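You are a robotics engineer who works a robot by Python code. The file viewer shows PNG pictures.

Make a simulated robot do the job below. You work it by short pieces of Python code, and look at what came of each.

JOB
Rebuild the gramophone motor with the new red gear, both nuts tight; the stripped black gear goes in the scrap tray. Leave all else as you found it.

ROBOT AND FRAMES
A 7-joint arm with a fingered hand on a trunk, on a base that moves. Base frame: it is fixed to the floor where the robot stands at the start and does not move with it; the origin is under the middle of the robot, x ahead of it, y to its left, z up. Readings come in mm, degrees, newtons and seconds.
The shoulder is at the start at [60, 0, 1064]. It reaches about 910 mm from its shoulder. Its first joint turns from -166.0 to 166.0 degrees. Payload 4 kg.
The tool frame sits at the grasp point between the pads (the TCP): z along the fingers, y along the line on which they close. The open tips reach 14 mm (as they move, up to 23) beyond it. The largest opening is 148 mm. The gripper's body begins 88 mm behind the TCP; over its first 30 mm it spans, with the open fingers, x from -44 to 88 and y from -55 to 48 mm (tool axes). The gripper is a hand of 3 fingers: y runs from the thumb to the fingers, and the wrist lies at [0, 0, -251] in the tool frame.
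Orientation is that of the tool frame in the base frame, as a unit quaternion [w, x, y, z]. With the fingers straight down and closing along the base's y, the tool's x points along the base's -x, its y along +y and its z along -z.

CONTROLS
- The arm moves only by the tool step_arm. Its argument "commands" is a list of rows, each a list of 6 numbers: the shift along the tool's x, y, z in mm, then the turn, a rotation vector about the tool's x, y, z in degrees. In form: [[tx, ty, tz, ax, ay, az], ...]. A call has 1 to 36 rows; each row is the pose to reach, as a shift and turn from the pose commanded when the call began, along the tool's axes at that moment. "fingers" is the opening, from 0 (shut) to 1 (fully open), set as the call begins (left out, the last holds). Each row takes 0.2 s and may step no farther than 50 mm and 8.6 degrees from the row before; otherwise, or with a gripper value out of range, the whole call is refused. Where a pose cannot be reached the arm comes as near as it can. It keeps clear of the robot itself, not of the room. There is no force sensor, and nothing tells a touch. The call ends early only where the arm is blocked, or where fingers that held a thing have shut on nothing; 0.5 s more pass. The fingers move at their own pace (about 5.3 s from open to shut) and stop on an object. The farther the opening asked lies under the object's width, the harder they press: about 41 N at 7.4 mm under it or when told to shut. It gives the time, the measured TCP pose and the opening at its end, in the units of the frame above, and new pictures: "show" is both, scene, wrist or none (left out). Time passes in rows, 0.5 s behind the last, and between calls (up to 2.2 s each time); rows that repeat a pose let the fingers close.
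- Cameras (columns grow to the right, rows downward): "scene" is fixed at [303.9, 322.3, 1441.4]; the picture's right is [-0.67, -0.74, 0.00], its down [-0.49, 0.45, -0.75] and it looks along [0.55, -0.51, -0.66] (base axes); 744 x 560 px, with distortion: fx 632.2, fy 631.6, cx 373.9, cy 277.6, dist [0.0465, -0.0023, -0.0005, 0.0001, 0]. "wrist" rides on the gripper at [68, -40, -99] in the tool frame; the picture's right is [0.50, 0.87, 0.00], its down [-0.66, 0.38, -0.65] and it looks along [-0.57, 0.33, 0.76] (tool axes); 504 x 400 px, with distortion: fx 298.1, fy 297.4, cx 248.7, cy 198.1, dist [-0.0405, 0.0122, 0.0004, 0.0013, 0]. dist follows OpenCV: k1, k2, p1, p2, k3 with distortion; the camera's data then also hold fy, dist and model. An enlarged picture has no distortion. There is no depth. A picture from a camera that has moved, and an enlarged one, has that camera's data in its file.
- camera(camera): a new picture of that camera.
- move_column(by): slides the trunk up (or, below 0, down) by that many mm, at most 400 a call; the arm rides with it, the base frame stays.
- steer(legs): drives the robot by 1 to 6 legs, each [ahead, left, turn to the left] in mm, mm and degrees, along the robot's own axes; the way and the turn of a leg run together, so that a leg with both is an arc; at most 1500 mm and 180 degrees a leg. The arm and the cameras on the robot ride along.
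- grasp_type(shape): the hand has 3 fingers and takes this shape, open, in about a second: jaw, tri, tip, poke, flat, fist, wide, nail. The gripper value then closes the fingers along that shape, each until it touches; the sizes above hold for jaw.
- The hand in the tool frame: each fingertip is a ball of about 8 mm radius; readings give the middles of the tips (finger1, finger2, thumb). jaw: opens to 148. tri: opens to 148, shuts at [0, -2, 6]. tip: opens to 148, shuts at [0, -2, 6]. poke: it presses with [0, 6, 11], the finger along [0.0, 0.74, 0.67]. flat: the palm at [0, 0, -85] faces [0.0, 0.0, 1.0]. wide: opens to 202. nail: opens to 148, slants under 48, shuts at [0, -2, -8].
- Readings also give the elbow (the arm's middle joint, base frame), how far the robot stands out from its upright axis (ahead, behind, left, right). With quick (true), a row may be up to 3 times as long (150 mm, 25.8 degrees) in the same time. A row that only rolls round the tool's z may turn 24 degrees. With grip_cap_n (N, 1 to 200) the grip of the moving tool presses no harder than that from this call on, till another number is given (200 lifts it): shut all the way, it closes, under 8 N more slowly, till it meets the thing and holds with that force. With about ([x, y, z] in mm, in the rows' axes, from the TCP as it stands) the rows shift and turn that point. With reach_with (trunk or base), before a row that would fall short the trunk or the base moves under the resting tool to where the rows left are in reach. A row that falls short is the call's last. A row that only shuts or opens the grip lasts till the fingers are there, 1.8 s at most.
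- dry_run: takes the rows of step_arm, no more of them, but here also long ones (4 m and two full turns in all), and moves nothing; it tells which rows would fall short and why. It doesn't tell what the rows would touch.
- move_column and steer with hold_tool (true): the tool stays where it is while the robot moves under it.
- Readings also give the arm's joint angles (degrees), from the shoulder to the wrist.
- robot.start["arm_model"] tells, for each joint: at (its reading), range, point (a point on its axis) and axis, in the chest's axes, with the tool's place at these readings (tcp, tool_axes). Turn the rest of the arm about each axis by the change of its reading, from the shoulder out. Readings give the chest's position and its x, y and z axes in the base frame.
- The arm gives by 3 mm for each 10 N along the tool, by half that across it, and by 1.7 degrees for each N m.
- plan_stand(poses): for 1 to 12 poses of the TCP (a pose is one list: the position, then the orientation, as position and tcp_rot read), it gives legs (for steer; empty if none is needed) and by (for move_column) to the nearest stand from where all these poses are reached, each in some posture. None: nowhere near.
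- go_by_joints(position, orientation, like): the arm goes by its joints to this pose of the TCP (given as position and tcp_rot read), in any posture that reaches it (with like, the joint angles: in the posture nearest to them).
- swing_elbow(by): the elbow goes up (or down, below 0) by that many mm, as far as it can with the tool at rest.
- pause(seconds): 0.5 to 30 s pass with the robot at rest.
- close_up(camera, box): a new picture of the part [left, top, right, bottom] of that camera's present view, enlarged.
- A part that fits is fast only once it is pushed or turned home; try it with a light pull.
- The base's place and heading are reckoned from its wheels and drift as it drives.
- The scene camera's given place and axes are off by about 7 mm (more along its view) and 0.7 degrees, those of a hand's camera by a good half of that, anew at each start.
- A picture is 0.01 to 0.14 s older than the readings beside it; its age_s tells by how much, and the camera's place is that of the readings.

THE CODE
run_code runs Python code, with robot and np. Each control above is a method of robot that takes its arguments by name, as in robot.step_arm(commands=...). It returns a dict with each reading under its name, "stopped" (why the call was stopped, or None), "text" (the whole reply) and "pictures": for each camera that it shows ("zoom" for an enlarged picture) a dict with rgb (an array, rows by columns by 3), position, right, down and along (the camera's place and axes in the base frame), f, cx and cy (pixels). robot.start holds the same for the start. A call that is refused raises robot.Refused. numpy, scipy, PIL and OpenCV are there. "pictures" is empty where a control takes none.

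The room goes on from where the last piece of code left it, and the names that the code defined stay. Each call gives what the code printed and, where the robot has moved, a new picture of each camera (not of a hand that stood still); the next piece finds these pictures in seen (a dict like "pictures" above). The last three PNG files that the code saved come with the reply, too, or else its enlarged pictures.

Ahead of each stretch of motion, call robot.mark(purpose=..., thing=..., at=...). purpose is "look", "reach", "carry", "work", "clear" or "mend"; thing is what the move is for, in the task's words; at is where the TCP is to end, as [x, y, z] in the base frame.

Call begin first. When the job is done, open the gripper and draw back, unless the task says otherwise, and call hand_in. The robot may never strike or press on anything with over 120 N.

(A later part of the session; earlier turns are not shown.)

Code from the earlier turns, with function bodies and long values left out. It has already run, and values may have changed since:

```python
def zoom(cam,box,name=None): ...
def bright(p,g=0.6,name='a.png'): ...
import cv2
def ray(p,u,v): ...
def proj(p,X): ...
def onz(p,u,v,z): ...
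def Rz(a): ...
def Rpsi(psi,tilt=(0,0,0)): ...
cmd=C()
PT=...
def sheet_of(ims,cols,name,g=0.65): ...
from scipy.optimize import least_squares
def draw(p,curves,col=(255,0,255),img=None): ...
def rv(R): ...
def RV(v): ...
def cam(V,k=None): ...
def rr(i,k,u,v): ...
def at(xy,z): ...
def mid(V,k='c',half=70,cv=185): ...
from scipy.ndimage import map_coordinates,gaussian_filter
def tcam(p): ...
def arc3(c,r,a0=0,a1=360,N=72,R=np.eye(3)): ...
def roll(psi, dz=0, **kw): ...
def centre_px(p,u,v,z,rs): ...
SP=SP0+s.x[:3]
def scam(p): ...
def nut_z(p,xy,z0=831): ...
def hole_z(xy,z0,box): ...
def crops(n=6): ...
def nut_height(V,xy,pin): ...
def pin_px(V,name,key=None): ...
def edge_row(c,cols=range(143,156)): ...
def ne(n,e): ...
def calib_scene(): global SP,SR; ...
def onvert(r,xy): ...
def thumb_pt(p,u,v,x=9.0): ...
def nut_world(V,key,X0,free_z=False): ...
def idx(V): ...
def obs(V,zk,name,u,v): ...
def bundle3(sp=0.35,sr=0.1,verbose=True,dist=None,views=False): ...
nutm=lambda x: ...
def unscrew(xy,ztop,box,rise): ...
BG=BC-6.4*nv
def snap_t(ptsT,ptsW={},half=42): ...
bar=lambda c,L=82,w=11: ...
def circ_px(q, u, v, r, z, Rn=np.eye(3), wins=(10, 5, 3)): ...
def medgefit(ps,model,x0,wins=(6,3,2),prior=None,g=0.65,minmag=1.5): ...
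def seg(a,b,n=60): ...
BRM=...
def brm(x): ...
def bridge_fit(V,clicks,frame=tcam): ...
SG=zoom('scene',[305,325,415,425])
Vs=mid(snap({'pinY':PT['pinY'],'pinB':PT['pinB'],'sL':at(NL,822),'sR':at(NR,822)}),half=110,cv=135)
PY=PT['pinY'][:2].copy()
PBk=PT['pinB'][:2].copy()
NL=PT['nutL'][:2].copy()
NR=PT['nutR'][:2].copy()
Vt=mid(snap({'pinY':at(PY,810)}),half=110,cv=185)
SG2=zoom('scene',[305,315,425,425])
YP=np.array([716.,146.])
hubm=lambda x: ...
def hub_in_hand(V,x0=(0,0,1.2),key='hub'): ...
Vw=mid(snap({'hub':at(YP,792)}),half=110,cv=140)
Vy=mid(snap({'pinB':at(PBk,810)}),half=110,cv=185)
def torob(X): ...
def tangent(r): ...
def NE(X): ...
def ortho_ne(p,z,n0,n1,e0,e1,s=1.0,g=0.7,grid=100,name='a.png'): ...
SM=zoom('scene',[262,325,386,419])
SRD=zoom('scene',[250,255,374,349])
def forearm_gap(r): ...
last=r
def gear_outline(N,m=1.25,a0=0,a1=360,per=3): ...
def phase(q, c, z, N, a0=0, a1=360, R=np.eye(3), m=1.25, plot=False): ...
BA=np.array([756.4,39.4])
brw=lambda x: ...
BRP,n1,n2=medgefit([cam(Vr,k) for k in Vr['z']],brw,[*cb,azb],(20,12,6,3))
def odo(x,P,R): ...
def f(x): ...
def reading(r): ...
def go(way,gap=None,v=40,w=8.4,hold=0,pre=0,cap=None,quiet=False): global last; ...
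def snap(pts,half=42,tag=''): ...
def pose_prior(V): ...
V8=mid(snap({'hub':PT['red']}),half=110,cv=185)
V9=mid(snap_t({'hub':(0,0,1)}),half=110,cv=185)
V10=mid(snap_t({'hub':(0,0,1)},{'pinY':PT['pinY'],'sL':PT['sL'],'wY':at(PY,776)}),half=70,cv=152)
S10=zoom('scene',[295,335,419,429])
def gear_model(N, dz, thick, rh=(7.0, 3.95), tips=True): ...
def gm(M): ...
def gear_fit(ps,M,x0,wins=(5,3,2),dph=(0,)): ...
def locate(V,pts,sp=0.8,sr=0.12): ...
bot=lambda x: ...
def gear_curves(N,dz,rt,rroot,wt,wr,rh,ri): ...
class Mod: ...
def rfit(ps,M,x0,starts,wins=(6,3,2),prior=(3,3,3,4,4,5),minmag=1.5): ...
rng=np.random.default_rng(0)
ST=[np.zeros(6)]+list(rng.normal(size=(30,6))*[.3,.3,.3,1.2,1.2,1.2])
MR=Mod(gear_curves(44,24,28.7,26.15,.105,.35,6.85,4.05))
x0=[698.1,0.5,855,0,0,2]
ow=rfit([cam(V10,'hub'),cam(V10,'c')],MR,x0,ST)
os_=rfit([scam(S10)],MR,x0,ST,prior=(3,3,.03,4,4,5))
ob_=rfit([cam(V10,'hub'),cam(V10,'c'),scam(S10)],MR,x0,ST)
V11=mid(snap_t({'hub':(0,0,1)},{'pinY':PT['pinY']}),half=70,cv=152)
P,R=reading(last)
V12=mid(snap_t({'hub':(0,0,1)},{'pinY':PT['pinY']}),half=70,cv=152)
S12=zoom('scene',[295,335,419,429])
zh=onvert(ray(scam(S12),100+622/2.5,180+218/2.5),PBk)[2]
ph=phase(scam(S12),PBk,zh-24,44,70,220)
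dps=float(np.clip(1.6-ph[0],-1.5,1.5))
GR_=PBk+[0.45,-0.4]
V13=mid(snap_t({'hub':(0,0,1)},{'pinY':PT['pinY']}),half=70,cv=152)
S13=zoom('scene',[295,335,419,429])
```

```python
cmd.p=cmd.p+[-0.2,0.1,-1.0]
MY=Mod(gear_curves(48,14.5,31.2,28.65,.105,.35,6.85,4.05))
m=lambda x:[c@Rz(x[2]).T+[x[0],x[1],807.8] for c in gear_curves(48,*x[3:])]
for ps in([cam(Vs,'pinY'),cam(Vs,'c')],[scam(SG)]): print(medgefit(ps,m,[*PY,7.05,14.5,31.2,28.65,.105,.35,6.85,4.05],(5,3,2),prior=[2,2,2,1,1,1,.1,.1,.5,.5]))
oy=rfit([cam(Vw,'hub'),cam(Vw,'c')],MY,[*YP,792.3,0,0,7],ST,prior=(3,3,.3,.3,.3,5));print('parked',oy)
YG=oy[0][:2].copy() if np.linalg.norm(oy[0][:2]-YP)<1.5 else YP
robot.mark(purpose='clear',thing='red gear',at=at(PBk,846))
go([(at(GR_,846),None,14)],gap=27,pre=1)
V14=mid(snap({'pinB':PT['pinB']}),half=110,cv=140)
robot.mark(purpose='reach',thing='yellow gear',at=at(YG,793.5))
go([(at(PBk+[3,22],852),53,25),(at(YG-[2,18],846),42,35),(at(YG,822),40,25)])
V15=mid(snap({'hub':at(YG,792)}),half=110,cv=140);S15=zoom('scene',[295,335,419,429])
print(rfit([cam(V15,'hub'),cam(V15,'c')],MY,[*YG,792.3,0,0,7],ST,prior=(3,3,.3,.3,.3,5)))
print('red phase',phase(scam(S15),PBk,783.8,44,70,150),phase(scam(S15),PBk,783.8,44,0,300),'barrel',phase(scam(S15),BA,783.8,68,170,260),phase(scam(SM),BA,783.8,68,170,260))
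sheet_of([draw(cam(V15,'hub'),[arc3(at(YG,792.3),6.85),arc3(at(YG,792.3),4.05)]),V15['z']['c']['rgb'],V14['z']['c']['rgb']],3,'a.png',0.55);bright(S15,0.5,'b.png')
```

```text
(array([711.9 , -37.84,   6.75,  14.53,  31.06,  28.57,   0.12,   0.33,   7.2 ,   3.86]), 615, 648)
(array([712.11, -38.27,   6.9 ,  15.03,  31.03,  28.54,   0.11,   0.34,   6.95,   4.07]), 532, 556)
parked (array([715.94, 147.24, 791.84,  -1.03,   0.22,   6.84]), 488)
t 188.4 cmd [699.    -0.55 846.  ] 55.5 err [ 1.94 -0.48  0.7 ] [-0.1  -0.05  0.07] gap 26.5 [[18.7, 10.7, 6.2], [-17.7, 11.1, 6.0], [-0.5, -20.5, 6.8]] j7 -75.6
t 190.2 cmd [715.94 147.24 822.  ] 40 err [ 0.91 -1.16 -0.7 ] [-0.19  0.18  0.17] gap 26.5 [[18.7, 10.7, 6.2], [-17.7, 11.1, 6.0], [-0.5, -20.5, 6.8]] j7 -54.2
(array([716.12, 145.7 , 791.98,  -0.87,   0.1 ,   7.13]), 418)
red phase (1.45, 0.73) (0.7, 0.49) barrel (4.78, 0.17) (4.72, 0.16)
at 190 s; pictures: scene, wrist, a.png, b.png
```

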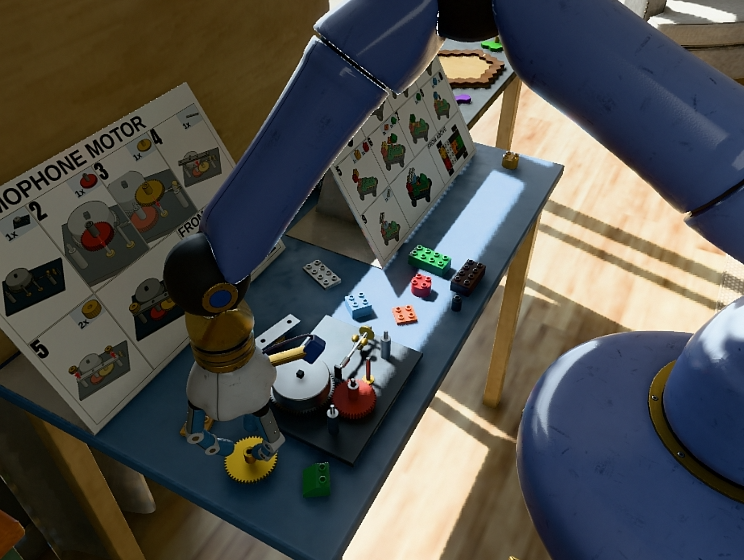

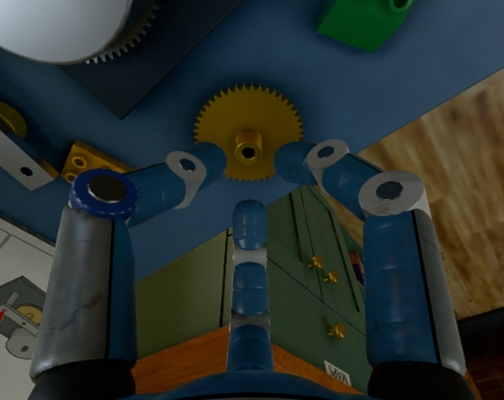

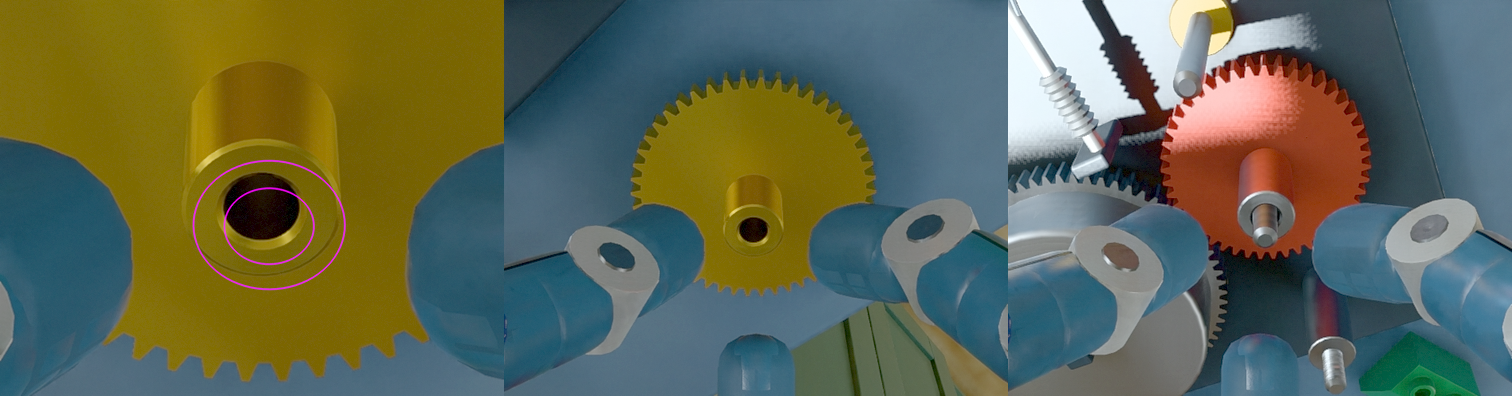

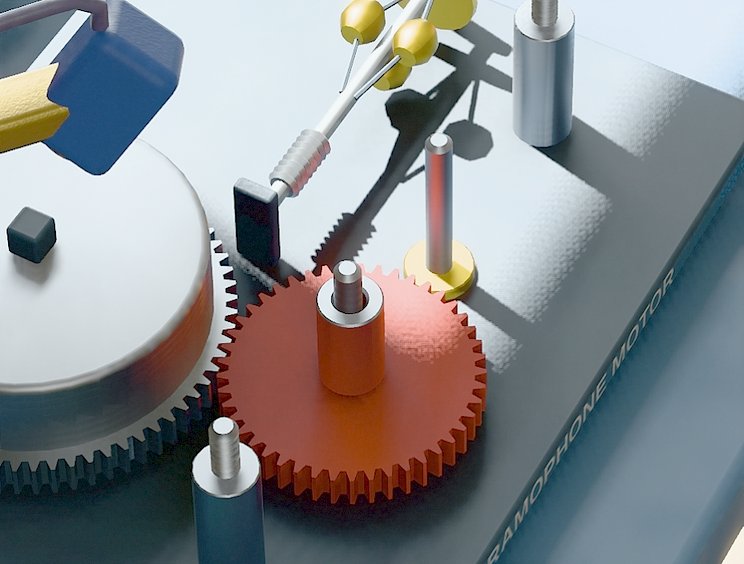

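```python
e_=pose_prior(V15)[0]-V15['p'];YG=np.array([716.12,145.6])-e_[:2];print(e_,YG)
go([(at(YG,806),None,16),(at(YG,793.4),None,6.5)])
V16=mid(snap_t({'hub':(0,0,1)}),half=75,cv=160)
go([(None,None)],gap=0,cap=14)
robot.mark(purpose='carry',thing='yellow gear',at=at(PY,808.5))
GY=PY+[0.3,-0.3]
go([(at(YG,806),None,6.4),(at(YG,848),None,21),(at(YG-[0,22],871),None,32),(at(GY+[0,18],872),None,30),(at(GY,866),None,19),(at(GY,856),None,6)])
V17=mid(snap_t({'hub':(0,0,1)},{'sR':PT['sR'],'sL':PT['sL'],'pinB':PT['pinB']}),half=75,cv=160)
S17=zoom('scene',[305,322,429,416])
sheet_of([V16['z']['c']['rgb']]+[draw(cam(V17,k),[PT[k]] if k in PT else []) for k in V17['z']],3,'a.png',0.55);bright(S17,0.5,'b.png');print(list(V17['z']))
```

```text
[ 0.17 -0.36 -1.12] [715.95 145.96]
t 191.4 cmd [715.95 145.96 793.4 ] 40 err [ 0.7  -0.79 -1.2 ] [-0.04  0.11  0.17] gap 26.5 [[18.7, 10.7, 6.2], [-17.7, 11.1, 6.0], [-0.5, -20.5, 6.8]] j7 -53.1
t 193.1 cmd [715.95 145.96 793.4 ] 40 err [ 1.   -0.49 -1.7 ] [-0.04  0.11  0.17] gap 10.1 [[11.0, 5.9, 5.2], [-11.0, 6.0, 5.3], [-0.3, -10.5, 5.2]] j7 -53.1
t 196.2 cmd [712.06 -38.1  856.  ] 40 err [ 1.2  -1.02  0.4 ] [-0.04  0.11  0.17] gap 10.1 [[10.6, 6.6, 5.3], [-11.0, 6.0, 5.3], [-0.3, -10.5, 5.2]] j7 -69.6
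['hub', 'sR', 'sL', 'pinB', 'c']
at 196 s; pictures: scene, wrist, a.png, b.png
```

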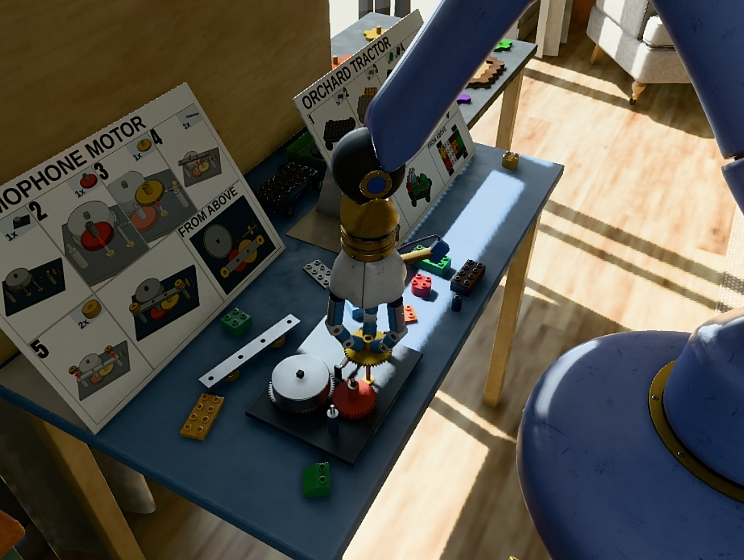

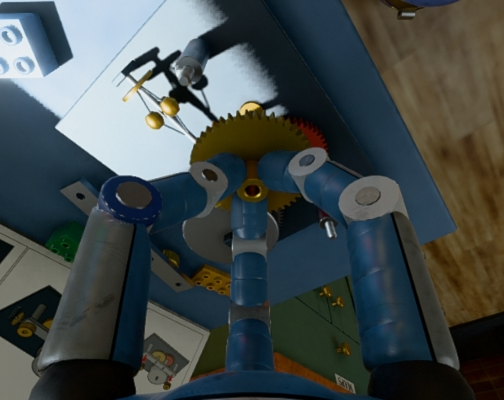

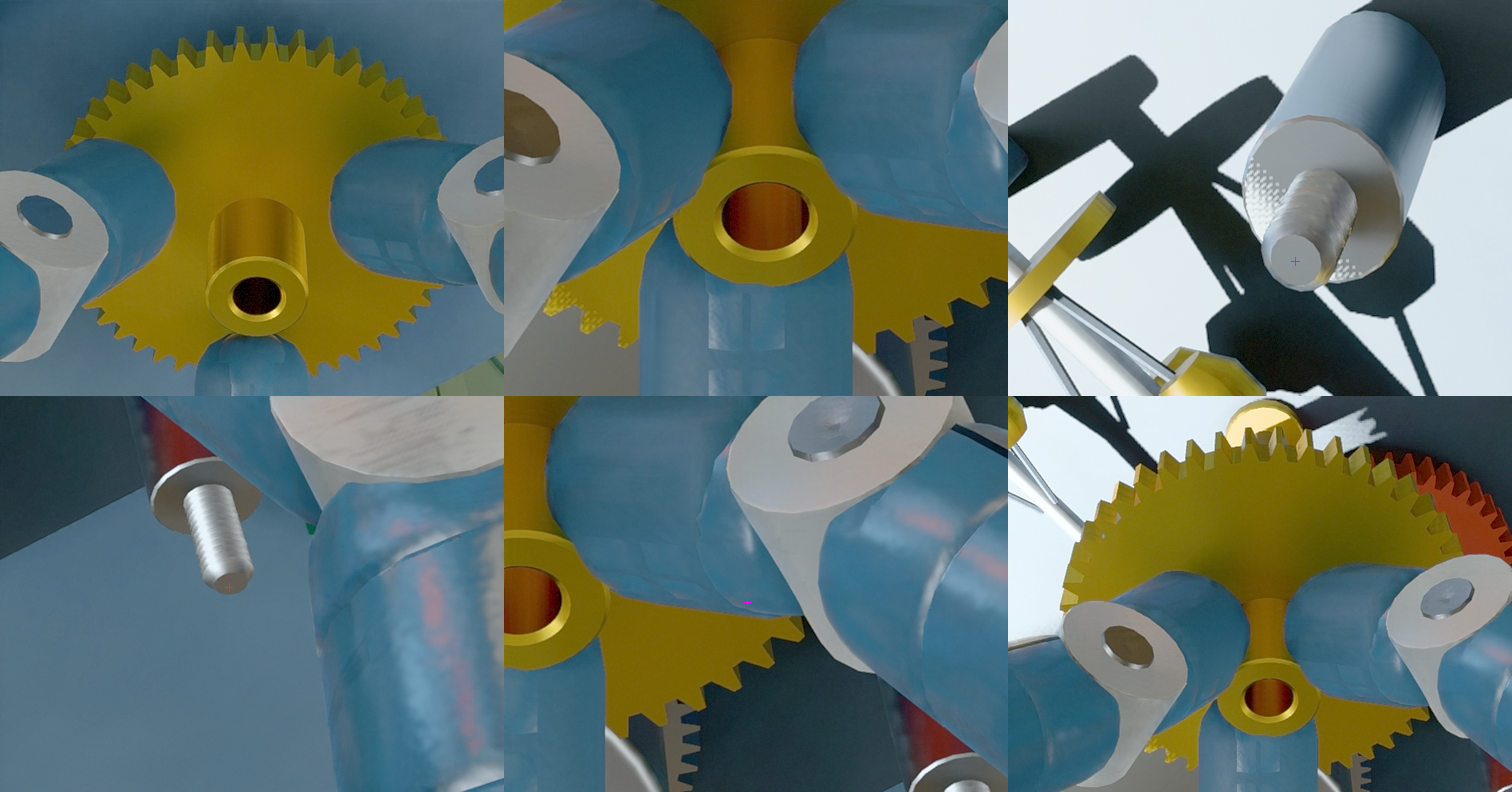

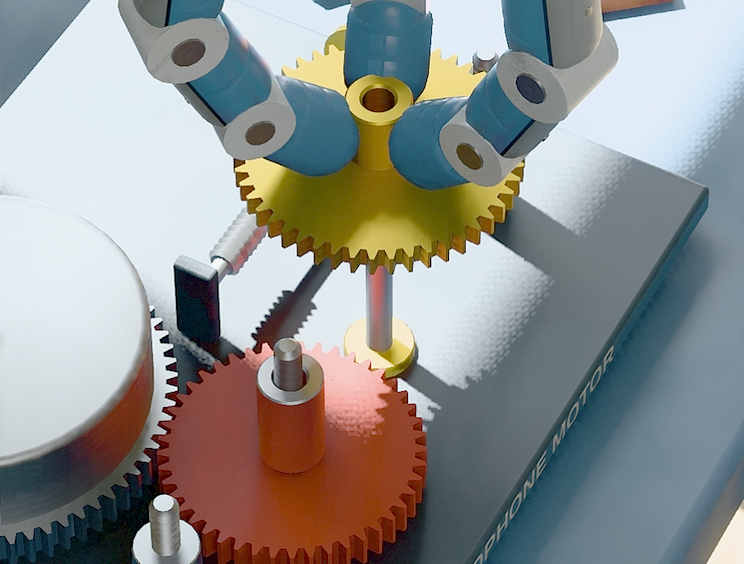

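```python
MY=Mod(gear_curves(48,14.6,31.07,28.57,.11,.34,6.85,4.05))
locate(V17,[('sR',PT['sR'],1295.5,260.5,1),('sL',PT['sL'],231,583,1.5)])
x0=[*GY,855.5,0,0,7]
ow=rfit([cam(V17,'hub'),cam(V17,'c')],MY,x0,ST);os_=rfit([scam(S17)],MY,x0,ST);ob_=rfit([cam(V17,'hub'),cam(V17,'c'),scam(S17)],MY,ow[0],ST)
xs=os_[0].copy();xs[:3]=SP+(xs[:3]-SP)*(ow[0][2]-SP[2])/(xs[2]-SP[2])
for o in(ow,(xs,os_[1]),ob_): print(o,'bottom - shaft',bot(o[0])-PT['pinY'])
print('ref on shaft',rfit([scam(SG)],MY,[*PY,807.8,0,0,7],ST),rfit([cam(V16,'hub'),cam(V16,'c')],MY,[*YG,792,0,0,7],ST))
sheet_of([cv2.resize(draw(cam(V17,k),MY.curves(ow[0]),(0,255,0)),None,fx=1.5,fy=1.5) for k in('hub','c')],2,'a.png',0.55);sheet_of([cv2.resize(draw(scam(S17),MY.curves(os_[0]),(0,255,0))[0:340,180:580],None,fx=2.5,fy=2.5)],1,'b.png',0.55)
```

```text
tcp-cmd [ 0.68 -0.83  0.26] [0.04 0.02 0.02] cost 1.3 [0.14 0.11 0.31]
(array([711.53, -37.89, 856.81,  -1.22,  -0.05,   7.49]), 376) bottom - shaft [-0.2  -0.77  6.56]
(array([711.22, -37.26, 856.81,  -0.38,   0.16,   7.77]), 348) bottom - shaft [-0.63  0.33  6.55]
(array([711.64, -37.65, 856.14,  -0.66,  -0.05,   7.64]), 657) bottom - shaft [-0.09 -0.21  5.88]
ref on shaft (array([712.18, -38.29, 807.36,  -0.02,   0.15,   6.84]), 478) (array([715.37, 146.01, 792.13,  -0.87,   0.22,   6.97]), 455)
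at 196 s; pictures: a.png, b.png
```

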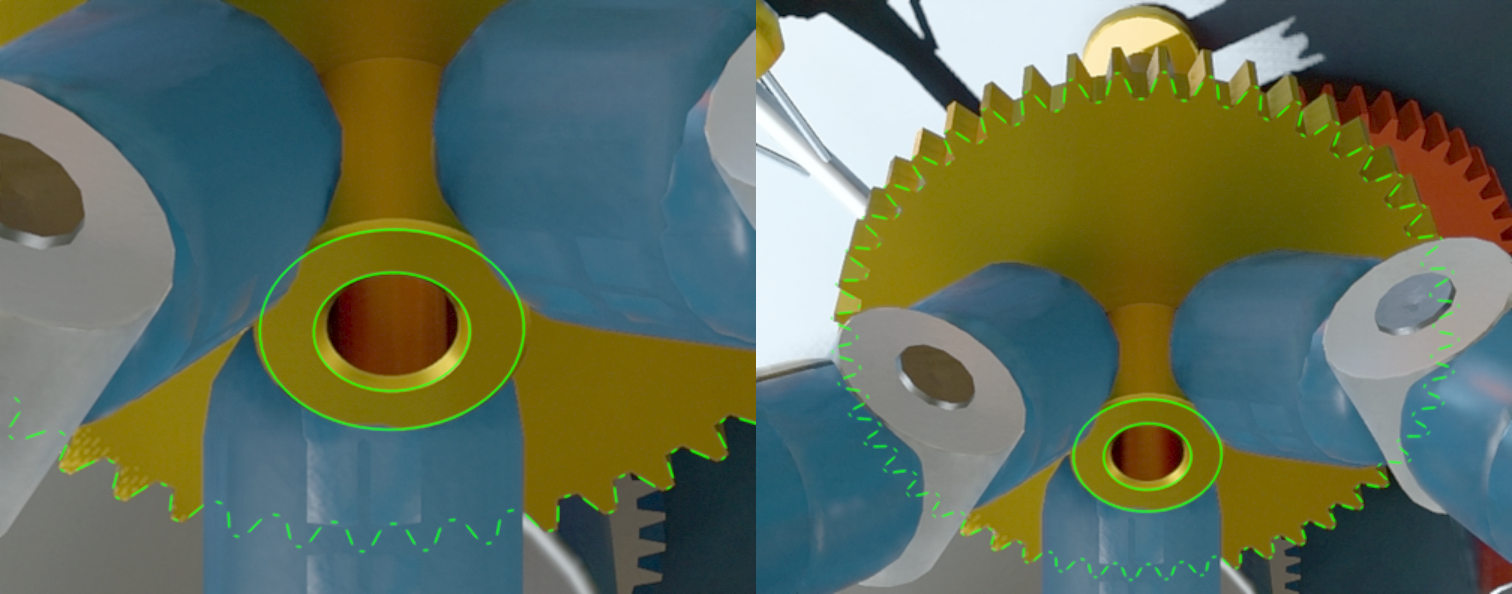

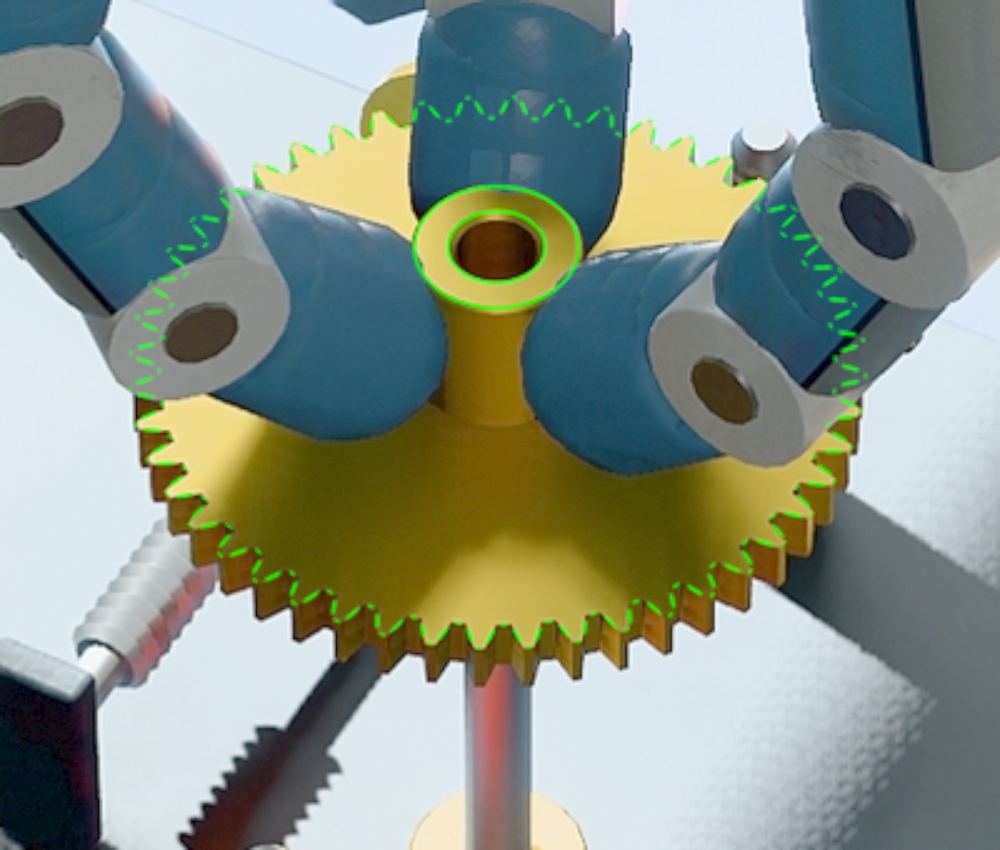

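```python
GY2=GY+[0.2,0.0]
go([(at(GY2,852),39.25,4),(at(GY2,843),None,2.3),(at(GY2,818.5),None,4.1)])
P,R=reading(last);assert abs(P[2]-cmd.p[2])<2.5
S18=zoom('scene',[305,322,429,416]);o=rfit([scam(S18)],MY,[*PY,818.8,0,0,6.9],ST[:12]);print(o)
robot.mark(purpose='work',thing='yellow gear',at=at(PY,807))
go([(at(GY2,806.4),None,1.8)])
V19=mid(snap_t({'hub':(0,0,1)}),half=75,cv=160);S19=zoom('scene',[305,322,429,416])
print(rfit([scam(S19)],MY,[*PY,807.8,0,0,6.9],ST[:12]))
sheet_of([Vt['z']['pinY']['rgb'],V19['z']['hub']['rgb'],V19['z']['c']['rgb']],3,'a.png',0.55)
sheet_of([cv2.resize(draw(scam(S19),[arc3(at(PY,807.8),6.85),arc3(at(PY,793.2),31.07)],(0,255,0))[120:480,130:590],None,fx=2.5,fy=2.5,interpolation=cv2.INTER_CUBIC)],1,'b.png',0.55)
```

```text
t 198.9 cmd [712.26 -38.1  818.5 ] 39.2 err [ 1.6  -0.52 -0.9 ] [0.   0.   0.04] gap 10.0 [[10.6, 6.6, 5.3], [-10.2, 6.1, 5.4], [-0.3, -10.5, 5.2]] j7 -64.1
(array([711.37, -37.17, 818.6 ,  -0.81,   0.1 ,   6.46]), 359)
t 200.5 cmd [712.26 -38.1  806.4 ] 39.2 err [ 0.9  -0.92  0.6 ] [ 0.15 -0.07  0.04] gap 9.7 [[10.6, 6.6, 5.3], [-9.4, 6.8, 5.2], [-0.3, -10.5, 5.2]] j7 -62.7
(array([711.23, -37.35, 808.47,  -0.25,   0.38,   7.13]), 345)
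at 201 s; pictures: scene, wrist, a.png, b.png
```

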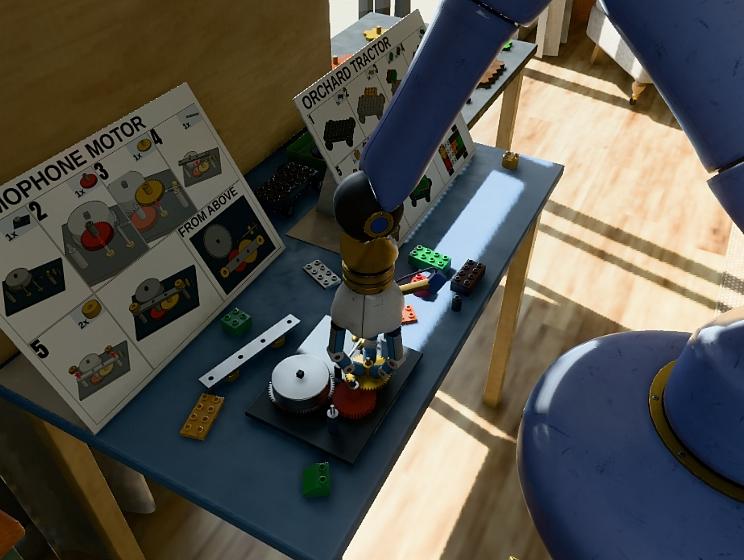

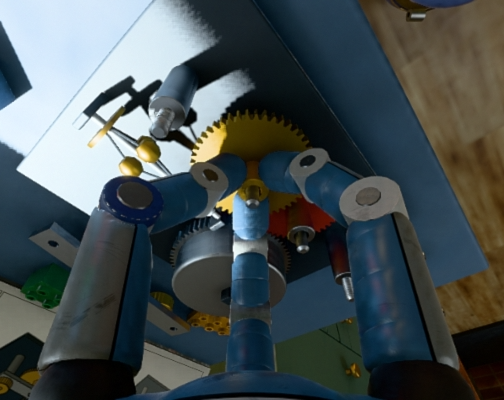

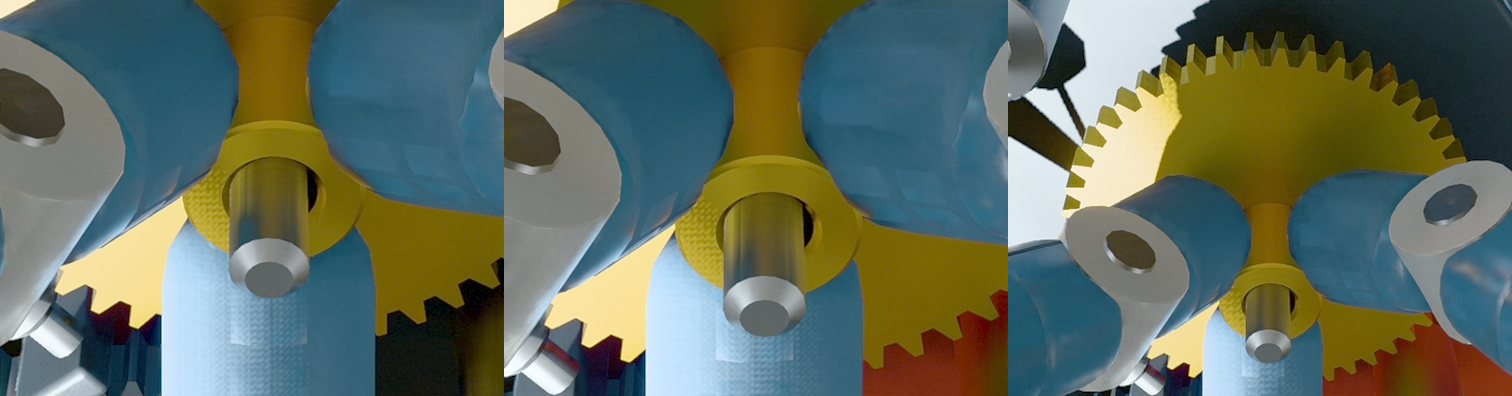

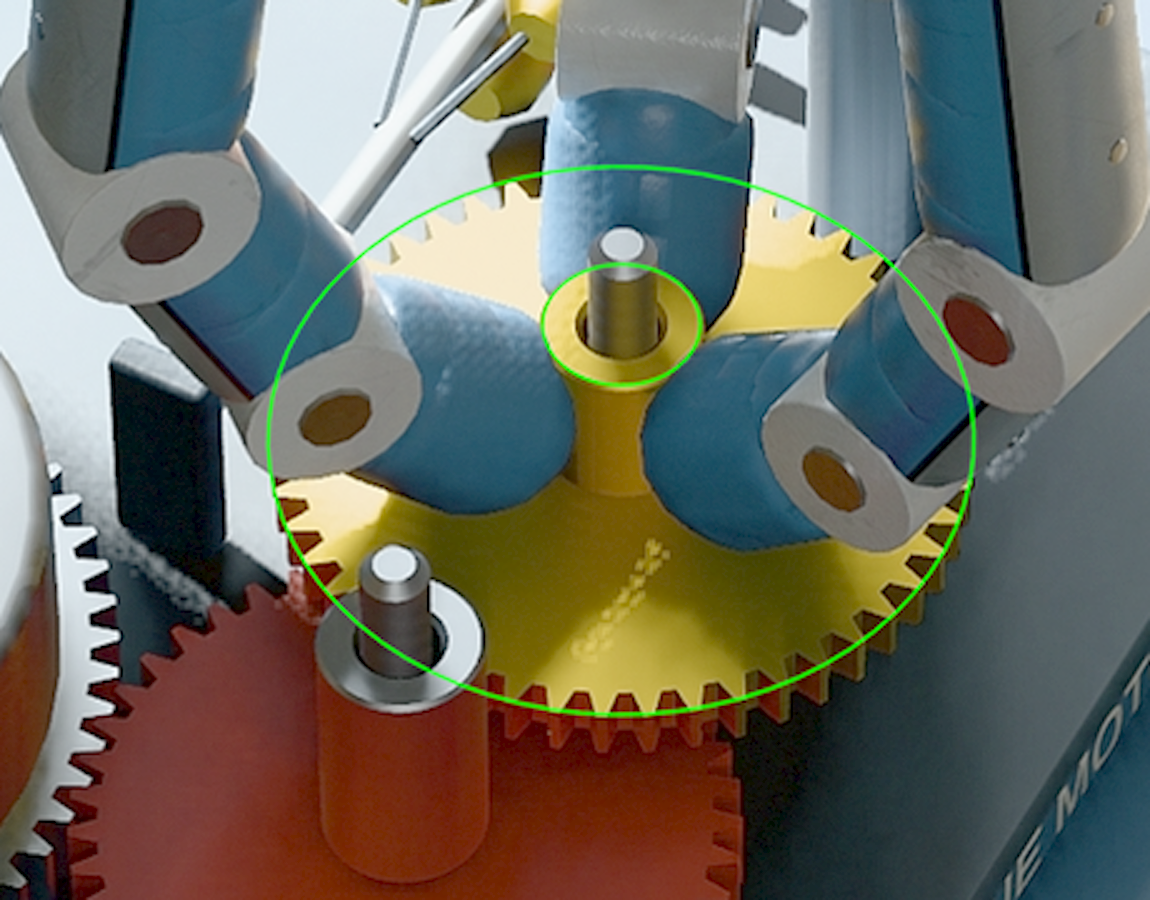

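```python
robot.mark(purpose='clear',thing='yellow gear',at=at(PY,846))
go([(at(GY2,846),None,14)],gap=27,pre=1)
cmd.p=cmd.p+[0.6,-0.6,-0.2]
psP=BRP[3]+180;Tg=BRP[:3]-Rpsi(psP)@[0,-7.0,1.1]
robot.mark(purpose='reach',thing='bridge',at=[float(v) for v in Tg])
go([(at(PY+[18,11],853),47,25),(at(Tg[:2]-[16,10],846),psP-7,35),(at(Tg,812),psP,20)],gap=41)
V20=snap({k:PT[k] for k in('b0','b1','b2','b3')});S20=zoom('scene',[305,325,415,425])
o=medgefit([cam(V20,k) for k in V20['z']],brw,BRP,(25,15,8,3));print(o,pose_prior(V20)[0]-V20['p'])
sheet_of([draw(cam(V20,k),brw(o[0])) for k in V20['z']],2,'a.png');sheet_of([SG['rgb'],S20['rgb']],2,'b.png',0.55)
```

```text
t 202.5 cmd [712.26 -38.1  846.  ] 39.2 err [-1.8   0.87 -1.1 ] [ 0.04 -0.11  0.04] gap 26.2 [[18.0, 10.3, 5.6], [-18.1, 9.5, 5.7], [0.0, -21.6, 5.4]] j7 -67.2
t 204.6 cmd [849.82  48.28 812.  ] 95.8 err [-0.21 -1.03 -0.6 ] [ 0.    0.   -0.02] gap 41.3 [[25.1, 12.9, 5.9], [-24.5, 14.1, 6.6], [-0.2, -28.0, 6.2]] j7 -131.5
(array([856.86,  48.14, 781.59, -84.18]), 511, 538) [ 0.04 -0.56 -0.76]
at 205 s; pictures: scene, wrist, a.png, b.png
```

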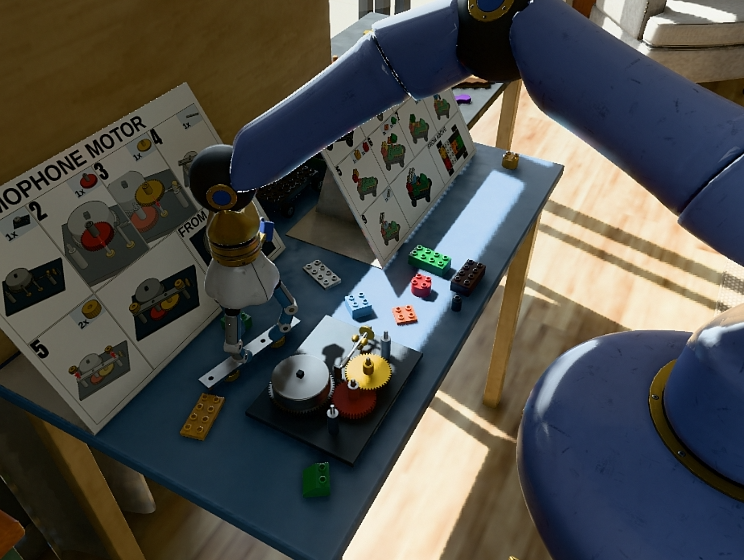

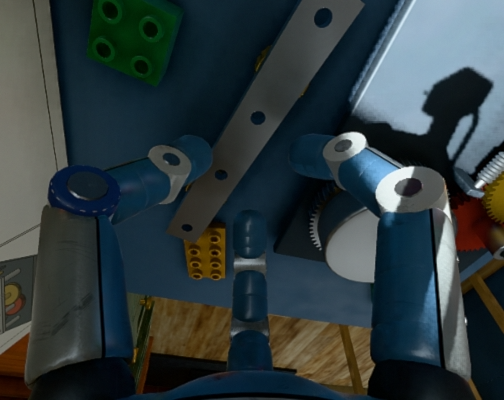

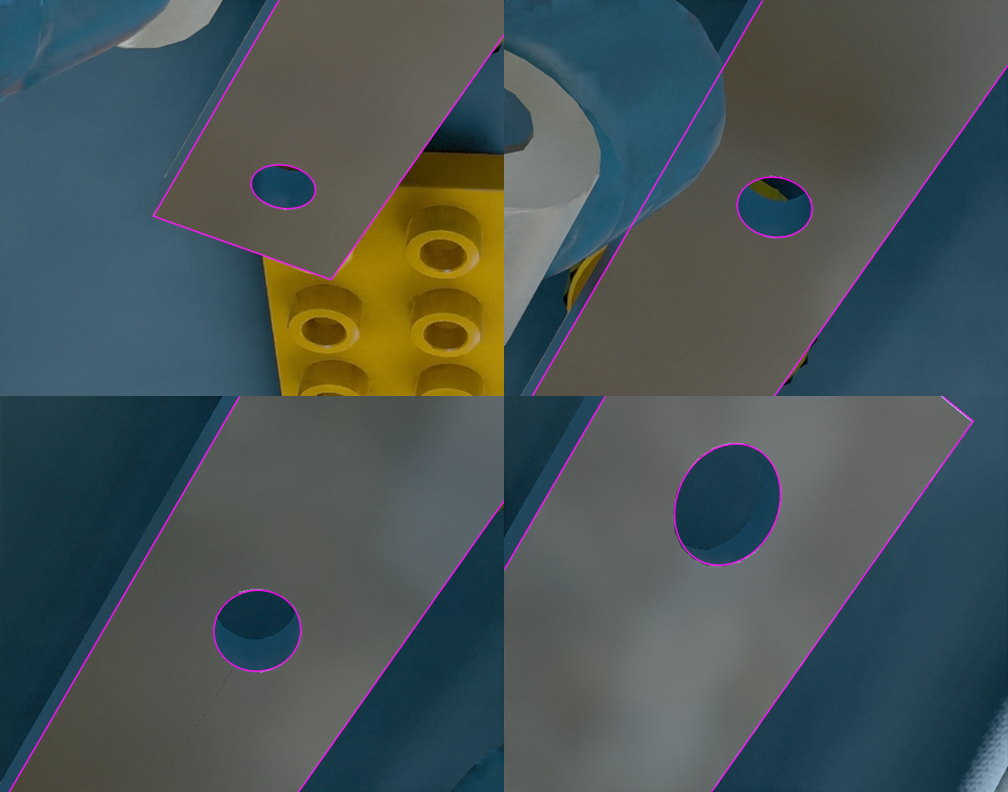

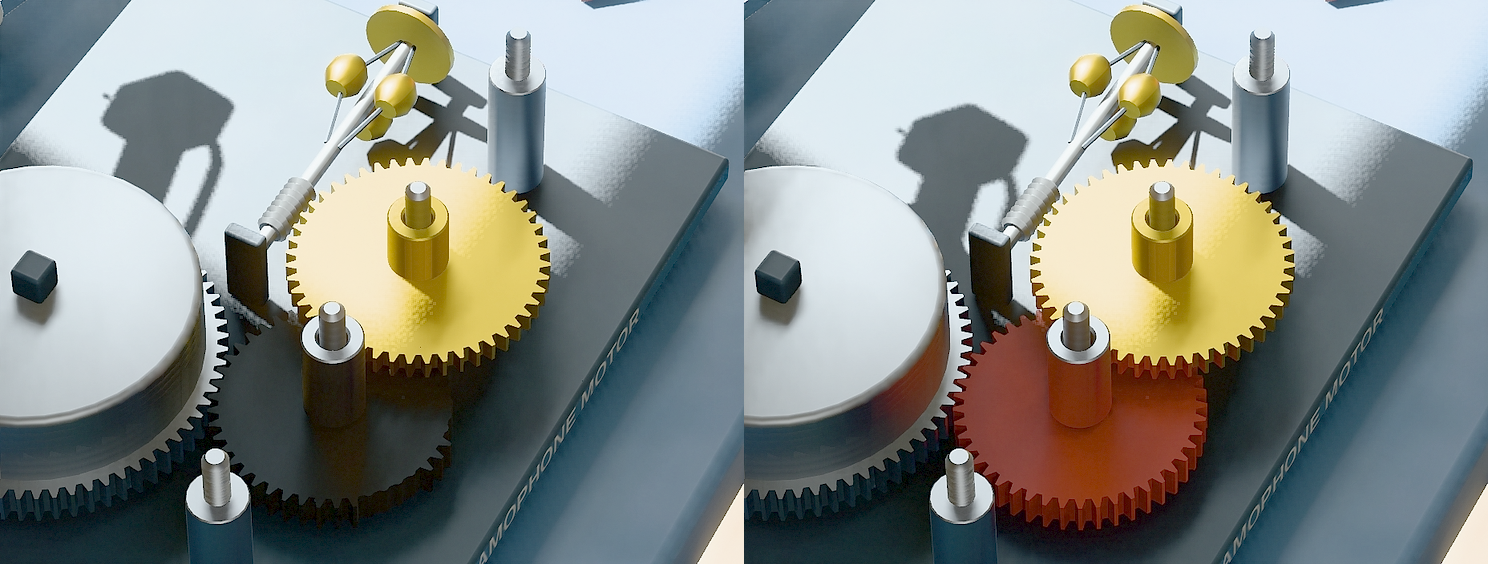

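```python
Tg=np.array([856.82,48.7,782.2])-Rpsi(psP)@[0,-7.3,1.1]
go([(at(Tg,796),None,16),(at(Tg,Tg[2]),None,6.5)])
go([(None,None)],gap=0,cap=8)
robot.mark(purpose='carry',thing='bridge',at=at(BG,817))
go([(at(Tg,795),None,4),(at(Tg,826),None,16)])
HOL={'h0':(-70,-8,1.5),'h1':(-20,-8,1.5),'h2':(20,-8,1.5),'h3':(70,-8,1.5)}
V21=snap_t(HOL)
MB=Mod(BRM);STB=[np.zeros(6)]+list(rng.normal(size=(30,6))*[1,1,.7,2,.7,.9])
def bridge_hand(V,x0): return rfit([tcam(V['z'][k]) for k in HOL],MB,x0,STB,wins=(20,10,5,2),prior=(5,5,5,8,5,5))
xh,sc=bridge_hand(V21,[0,-8,1.5,0,0,0]);print(xh,sc)
sheet_of([draw(tcam(V21['z'][k]),MB.curves(xh)) for k in HOL],2,'a.png')
```

```text
t 205.7 cmd [849.56  47.96 783.3 ] 95.8 err [-0.25  0.19 -1.3 ] [ 0.09 -0.08 -0.09] gap 41.3 [[25.1, 12.9, 5.9], [-24.5, 14.1, 6.6], [-0.2, -28.0, 6.2]] j7 -131.0
t 207.9 cmd [849.56  47.96 783.3 ] 95.8 err [-0.25  0.09 -1.3 ] [ 0.09 -0.08 -0.09] gap 24.2 [[6.1, 6.9, 4.3], [-8.4, 7.2, 3.3], [-0.9, -26.7, 6.0]] j7 -131.0
t 209.3 cmd [849.56  47.96 826.  ] 95.8 err [0.05 1.19 0.1 ] [ 0.09 -0.24 -0.02] gap 24.0 [[5.8, 5.7, 3.7], [-7.3, 6.1, 3.1], [-0.9, -26.7, 6.0]] j7 -131.5
[ -0.09 -10.39   1.08  -4.39   0.25   1.53] 429
at 209 s; pictures: scene, wrist, a.png
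```

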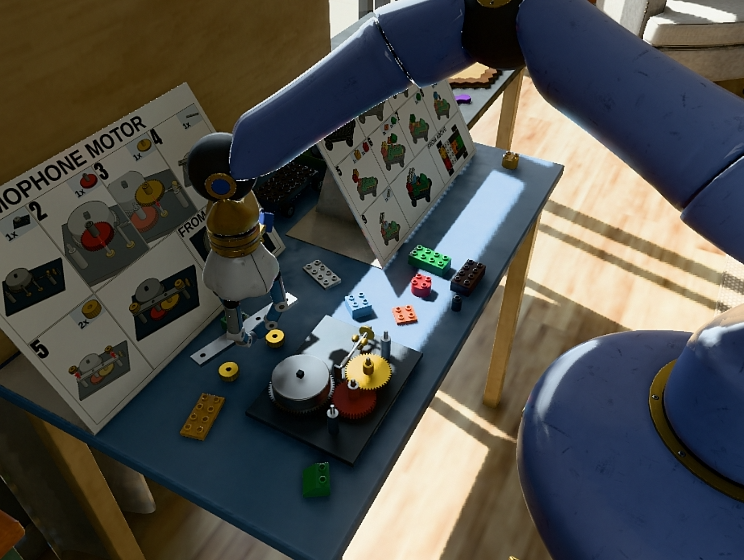

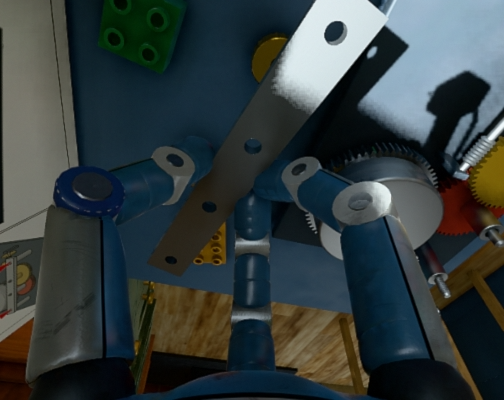

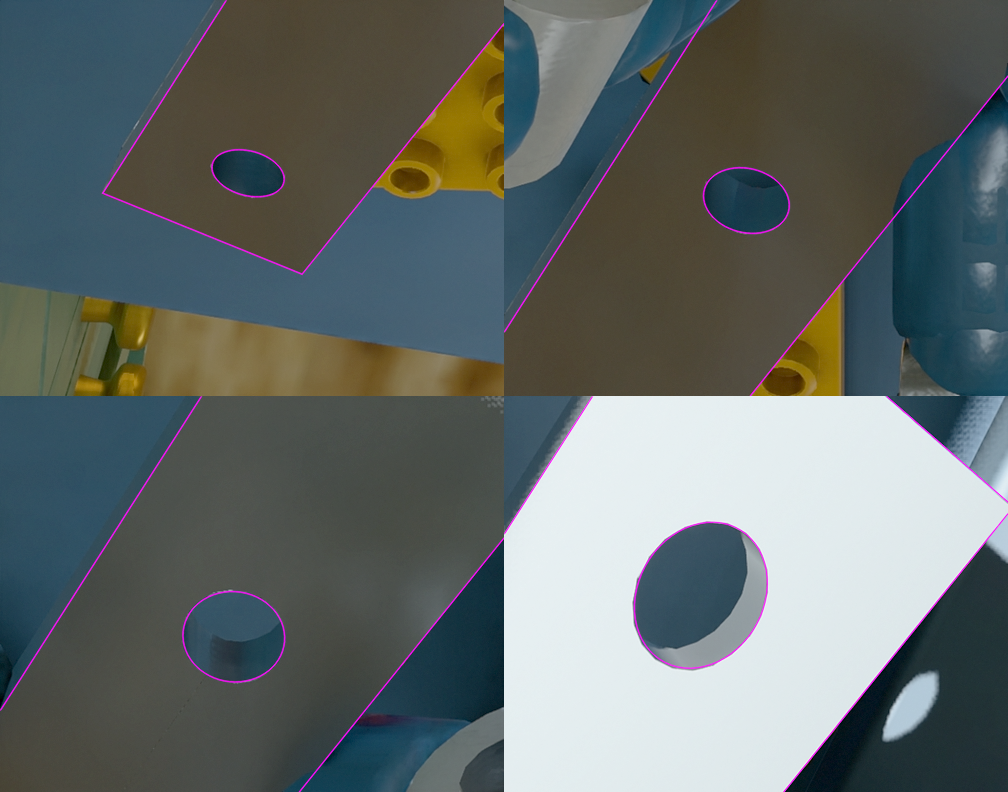

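```python
BC=(NL+NR)/2;TH=np.degrees(np.arctan2(*(NR-NL)[::-1]))+90;PSB=90+TH;print(BC,PSB,(PBk+PY)/2)
def split(R,psi0):
    s=least_squares(lambda x:rv(Rpsi(x[0],[x[1],x[2],0])@R.T),[psi0,0,0]);return s.x[0],np.array([s.x[1],s.x[2],0])
def tool_for(xh,ztop):
    R=Rpsi(PSB)@MB.R(xh).T;ps,tl=split(R,PSB);return np.array(at(BC,ztop))-R@xh[:3],ps,tl
Th,ps,tl=tool_for(xh,833.3);print(Th,ps,tl)
go([(at(Tg[:2]-[15,7],846),psP+1.5,14),(at(Th[:2]+[14,6],848),ps-1,20,tl),(at(Th,842),ps,9,tl),(Th,ps,4,tl)])
HOL={k:tuple(xh[:3]+MB.R(xh)@[d,0,0]) for k,d in zip(('h0','h1','h2','h3'),(-70,-20,20,70))}
V22=snap_t(HOL,{'sq':[756.4,39.4,812.8],'brk':[742,-10,796]});S22=zoom('scene',[300,325,424,419]);S22b=zoom('scene',[290,370,380,438])
xh2,sc=bridge_hand(V22,xh);print(xh2,sc)
sheet_of([draw(cam(V22,k),[arc3(PT[n],2.0) for n in('sL','sR')]+[arc3(PT[n],1.6) for n in('pinB','pinY')],(0,255,0),draw(tcam(V22['z'][k]),MB.curves(xh2))) for k in V22['z']],3,'a.png');bright(S22,0.55,'b.png')
```

```text
[705.15 -19.01] 109.29882365726834 [705.15 -18.98]
[695.42 -22.8  833.58] 110.82891959485151 [ 1.8  -4.01  0.  ]
t 212.6 cmd [695.42 -22.8  833.58] 110.8 err [-0.67 -0.43 -0.18] [-0.2  -0.14 -0.25] gap 23.7 [[6.1, 5.7, 4.9], [-7.9, 6.1, 4.5], [-0.9, -26.7, 6.0]] j7 -116.9
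[  0.16 -10.77   1.36  -3.96  -0.71   0.61] 410
at 213 s; pictures: scene, wrist, a.png, b.png
```

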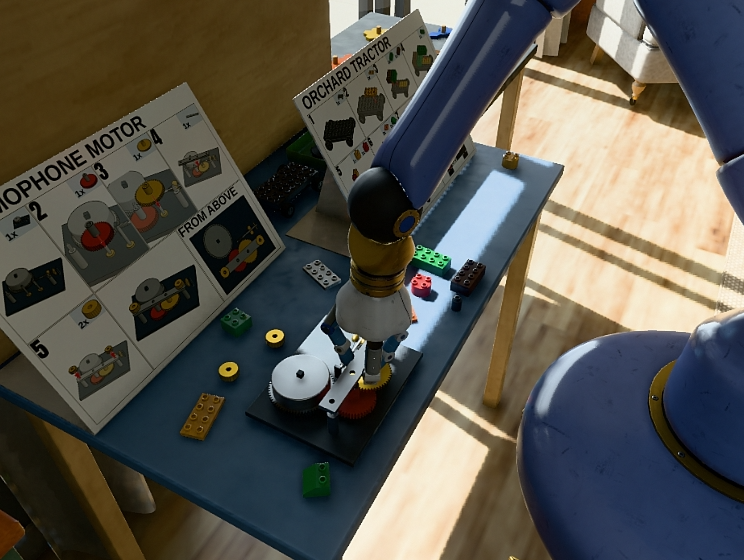

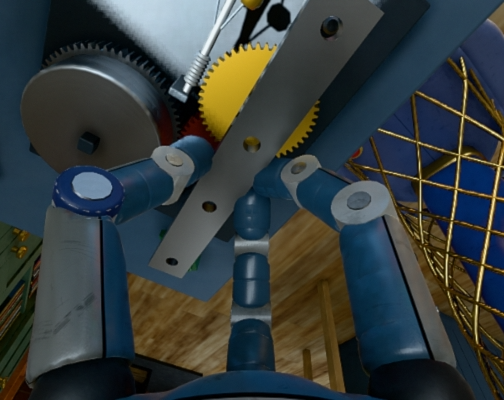

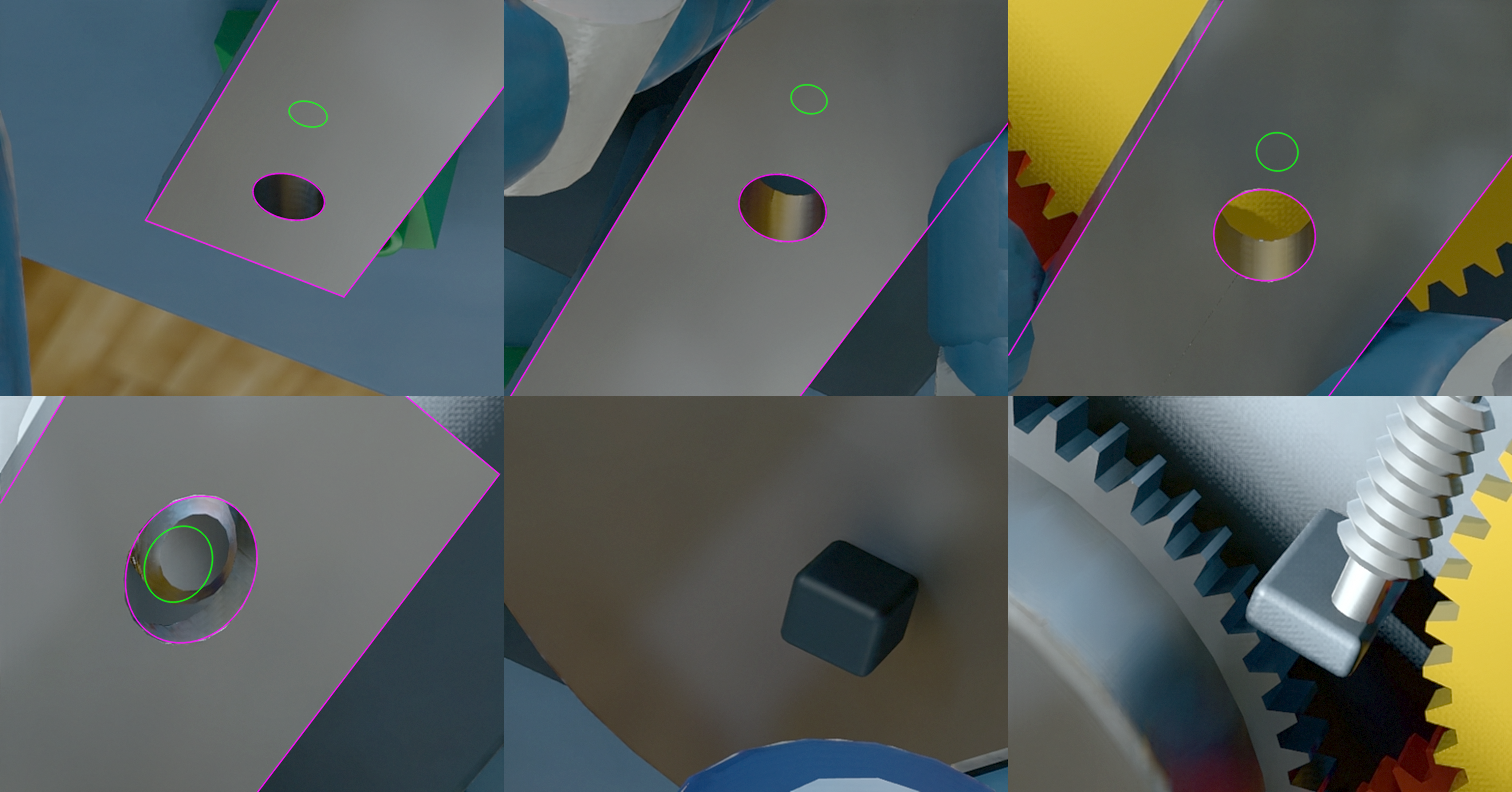

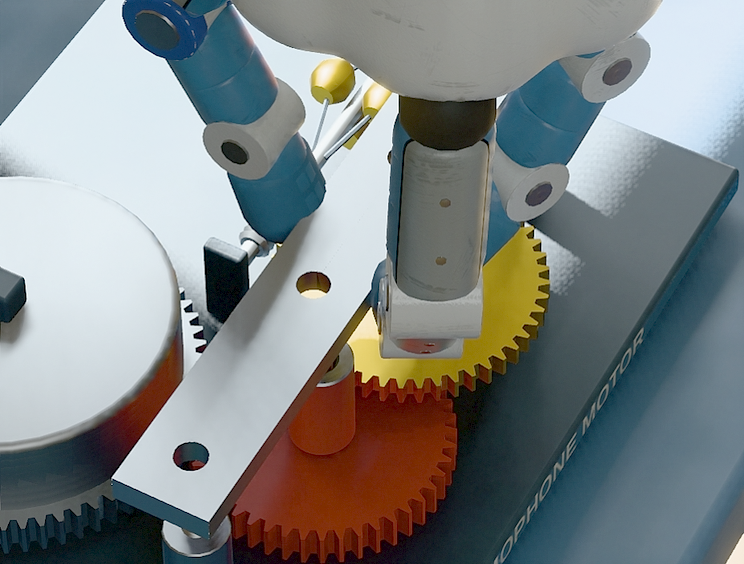

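```python
PT['sq']=np.array([756.4,39.25,812.8])
locate(V22,[('h3',PT['sR'],194.5,552,1.5),('sq',PT['sq'],830,630,4)])
def bridge_world(V,xh):
    P,R=V.get('fit') or pose_prior(V);return [P+R@(xh[:3]+MB.R(xh)@[d,0,0]) for d in(-70,-20,20,70)],R@MB.R(xh)
H,Rb=bridge_world(V22,xh2)
for h,n in zip(H,('sL','pinB','pinY','sR')): print(n,h-PT[n])
print(rv(Rb@Rpsi(PSB).T))
print('scene h0',onz(scam(S22),191,456,H[0][2])-PT['sL'],'h1',onz(scam(S22),313.5,285,H[1][2])-PT['pinB'])
print('scene ref',onz(scam(S15),223,425.5,823.3)-PT['sL'],onz(scam(S15),347,268.5,818.25)-PT['pinB'])
```

```text
tcp-cmd [-0.2   0.78 -0.7 ] [-0.16 -0.07 -0.22] cost 4.8 [0.14 0.1  0.42]
sL [-0.58  0.34 10.02]
pinB [ 0.03  0.59 14.41]
pinY [ 0.53  0.67 13.81]
sR [1.14 0.97 8.08]
[ 0.89 -0.14  0.74]
scene h0 [-0.73  0.21 10.02] h1 [-0.23  0.69 14.41]
scene ref [-0.43 -0.1   0.  ] [-0.33  0.11  0.03]
at 213 s; pictures: none, as the robot has not moved
```

```python
def corrected(H,Rb,ztop,gain=1.0):
    c=np.mean(H,0);dR=RV(-gain*rv(Rb@Rpsi(PSB).T));R=dR@Rpsi(cmd.psi,cmd.tilt);ps,tl=split(R,cmd.psi)
    tgt=np.array(at(c[:2]+gain*(BC-c[:2]),ztop))
    return tgt+dR@(cmd.p-c),ps,tl
T2,ps,tl=corrected(H,Rb,830.3)
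go([(T2,ps,1.5,tl)])
V23=snap_t(HOL,{'sq':PT['sq']});S23=zoom('scene',[300,325,424,419])
xh3,sc=bridge_hand(V23,xh2);print(xh3,sc)
sheet_of([draw(cam(V23,k),[arc3(PT[n],2.0) for n in('sL','sR')],(0,255,0),draw(tcam(V23['z'][k]),MB.curves(xh3))) for k in('h3','sq','h0')]+[V23['z']['h3']['rgb']],2,'a.png');bright(S23,0.55,'b.png')
```

```text
t 213.4 cmd [695.09 -23.31 831.62] 110.1 err [-1.04  0.57 -0.62] [ 0.11 -0.14  0.06] gap 23.8 [[6.7, 6.6, 3.8], [-9.3, 6.5, 3.9], [-0.9, -26.7, 6.0]] j7 -115.9
[ -0.1  -10.84   1.38  -3.81   1.51   0.93] 407
at 213 s; pictures: scene, wrist, a.png, b.png
```

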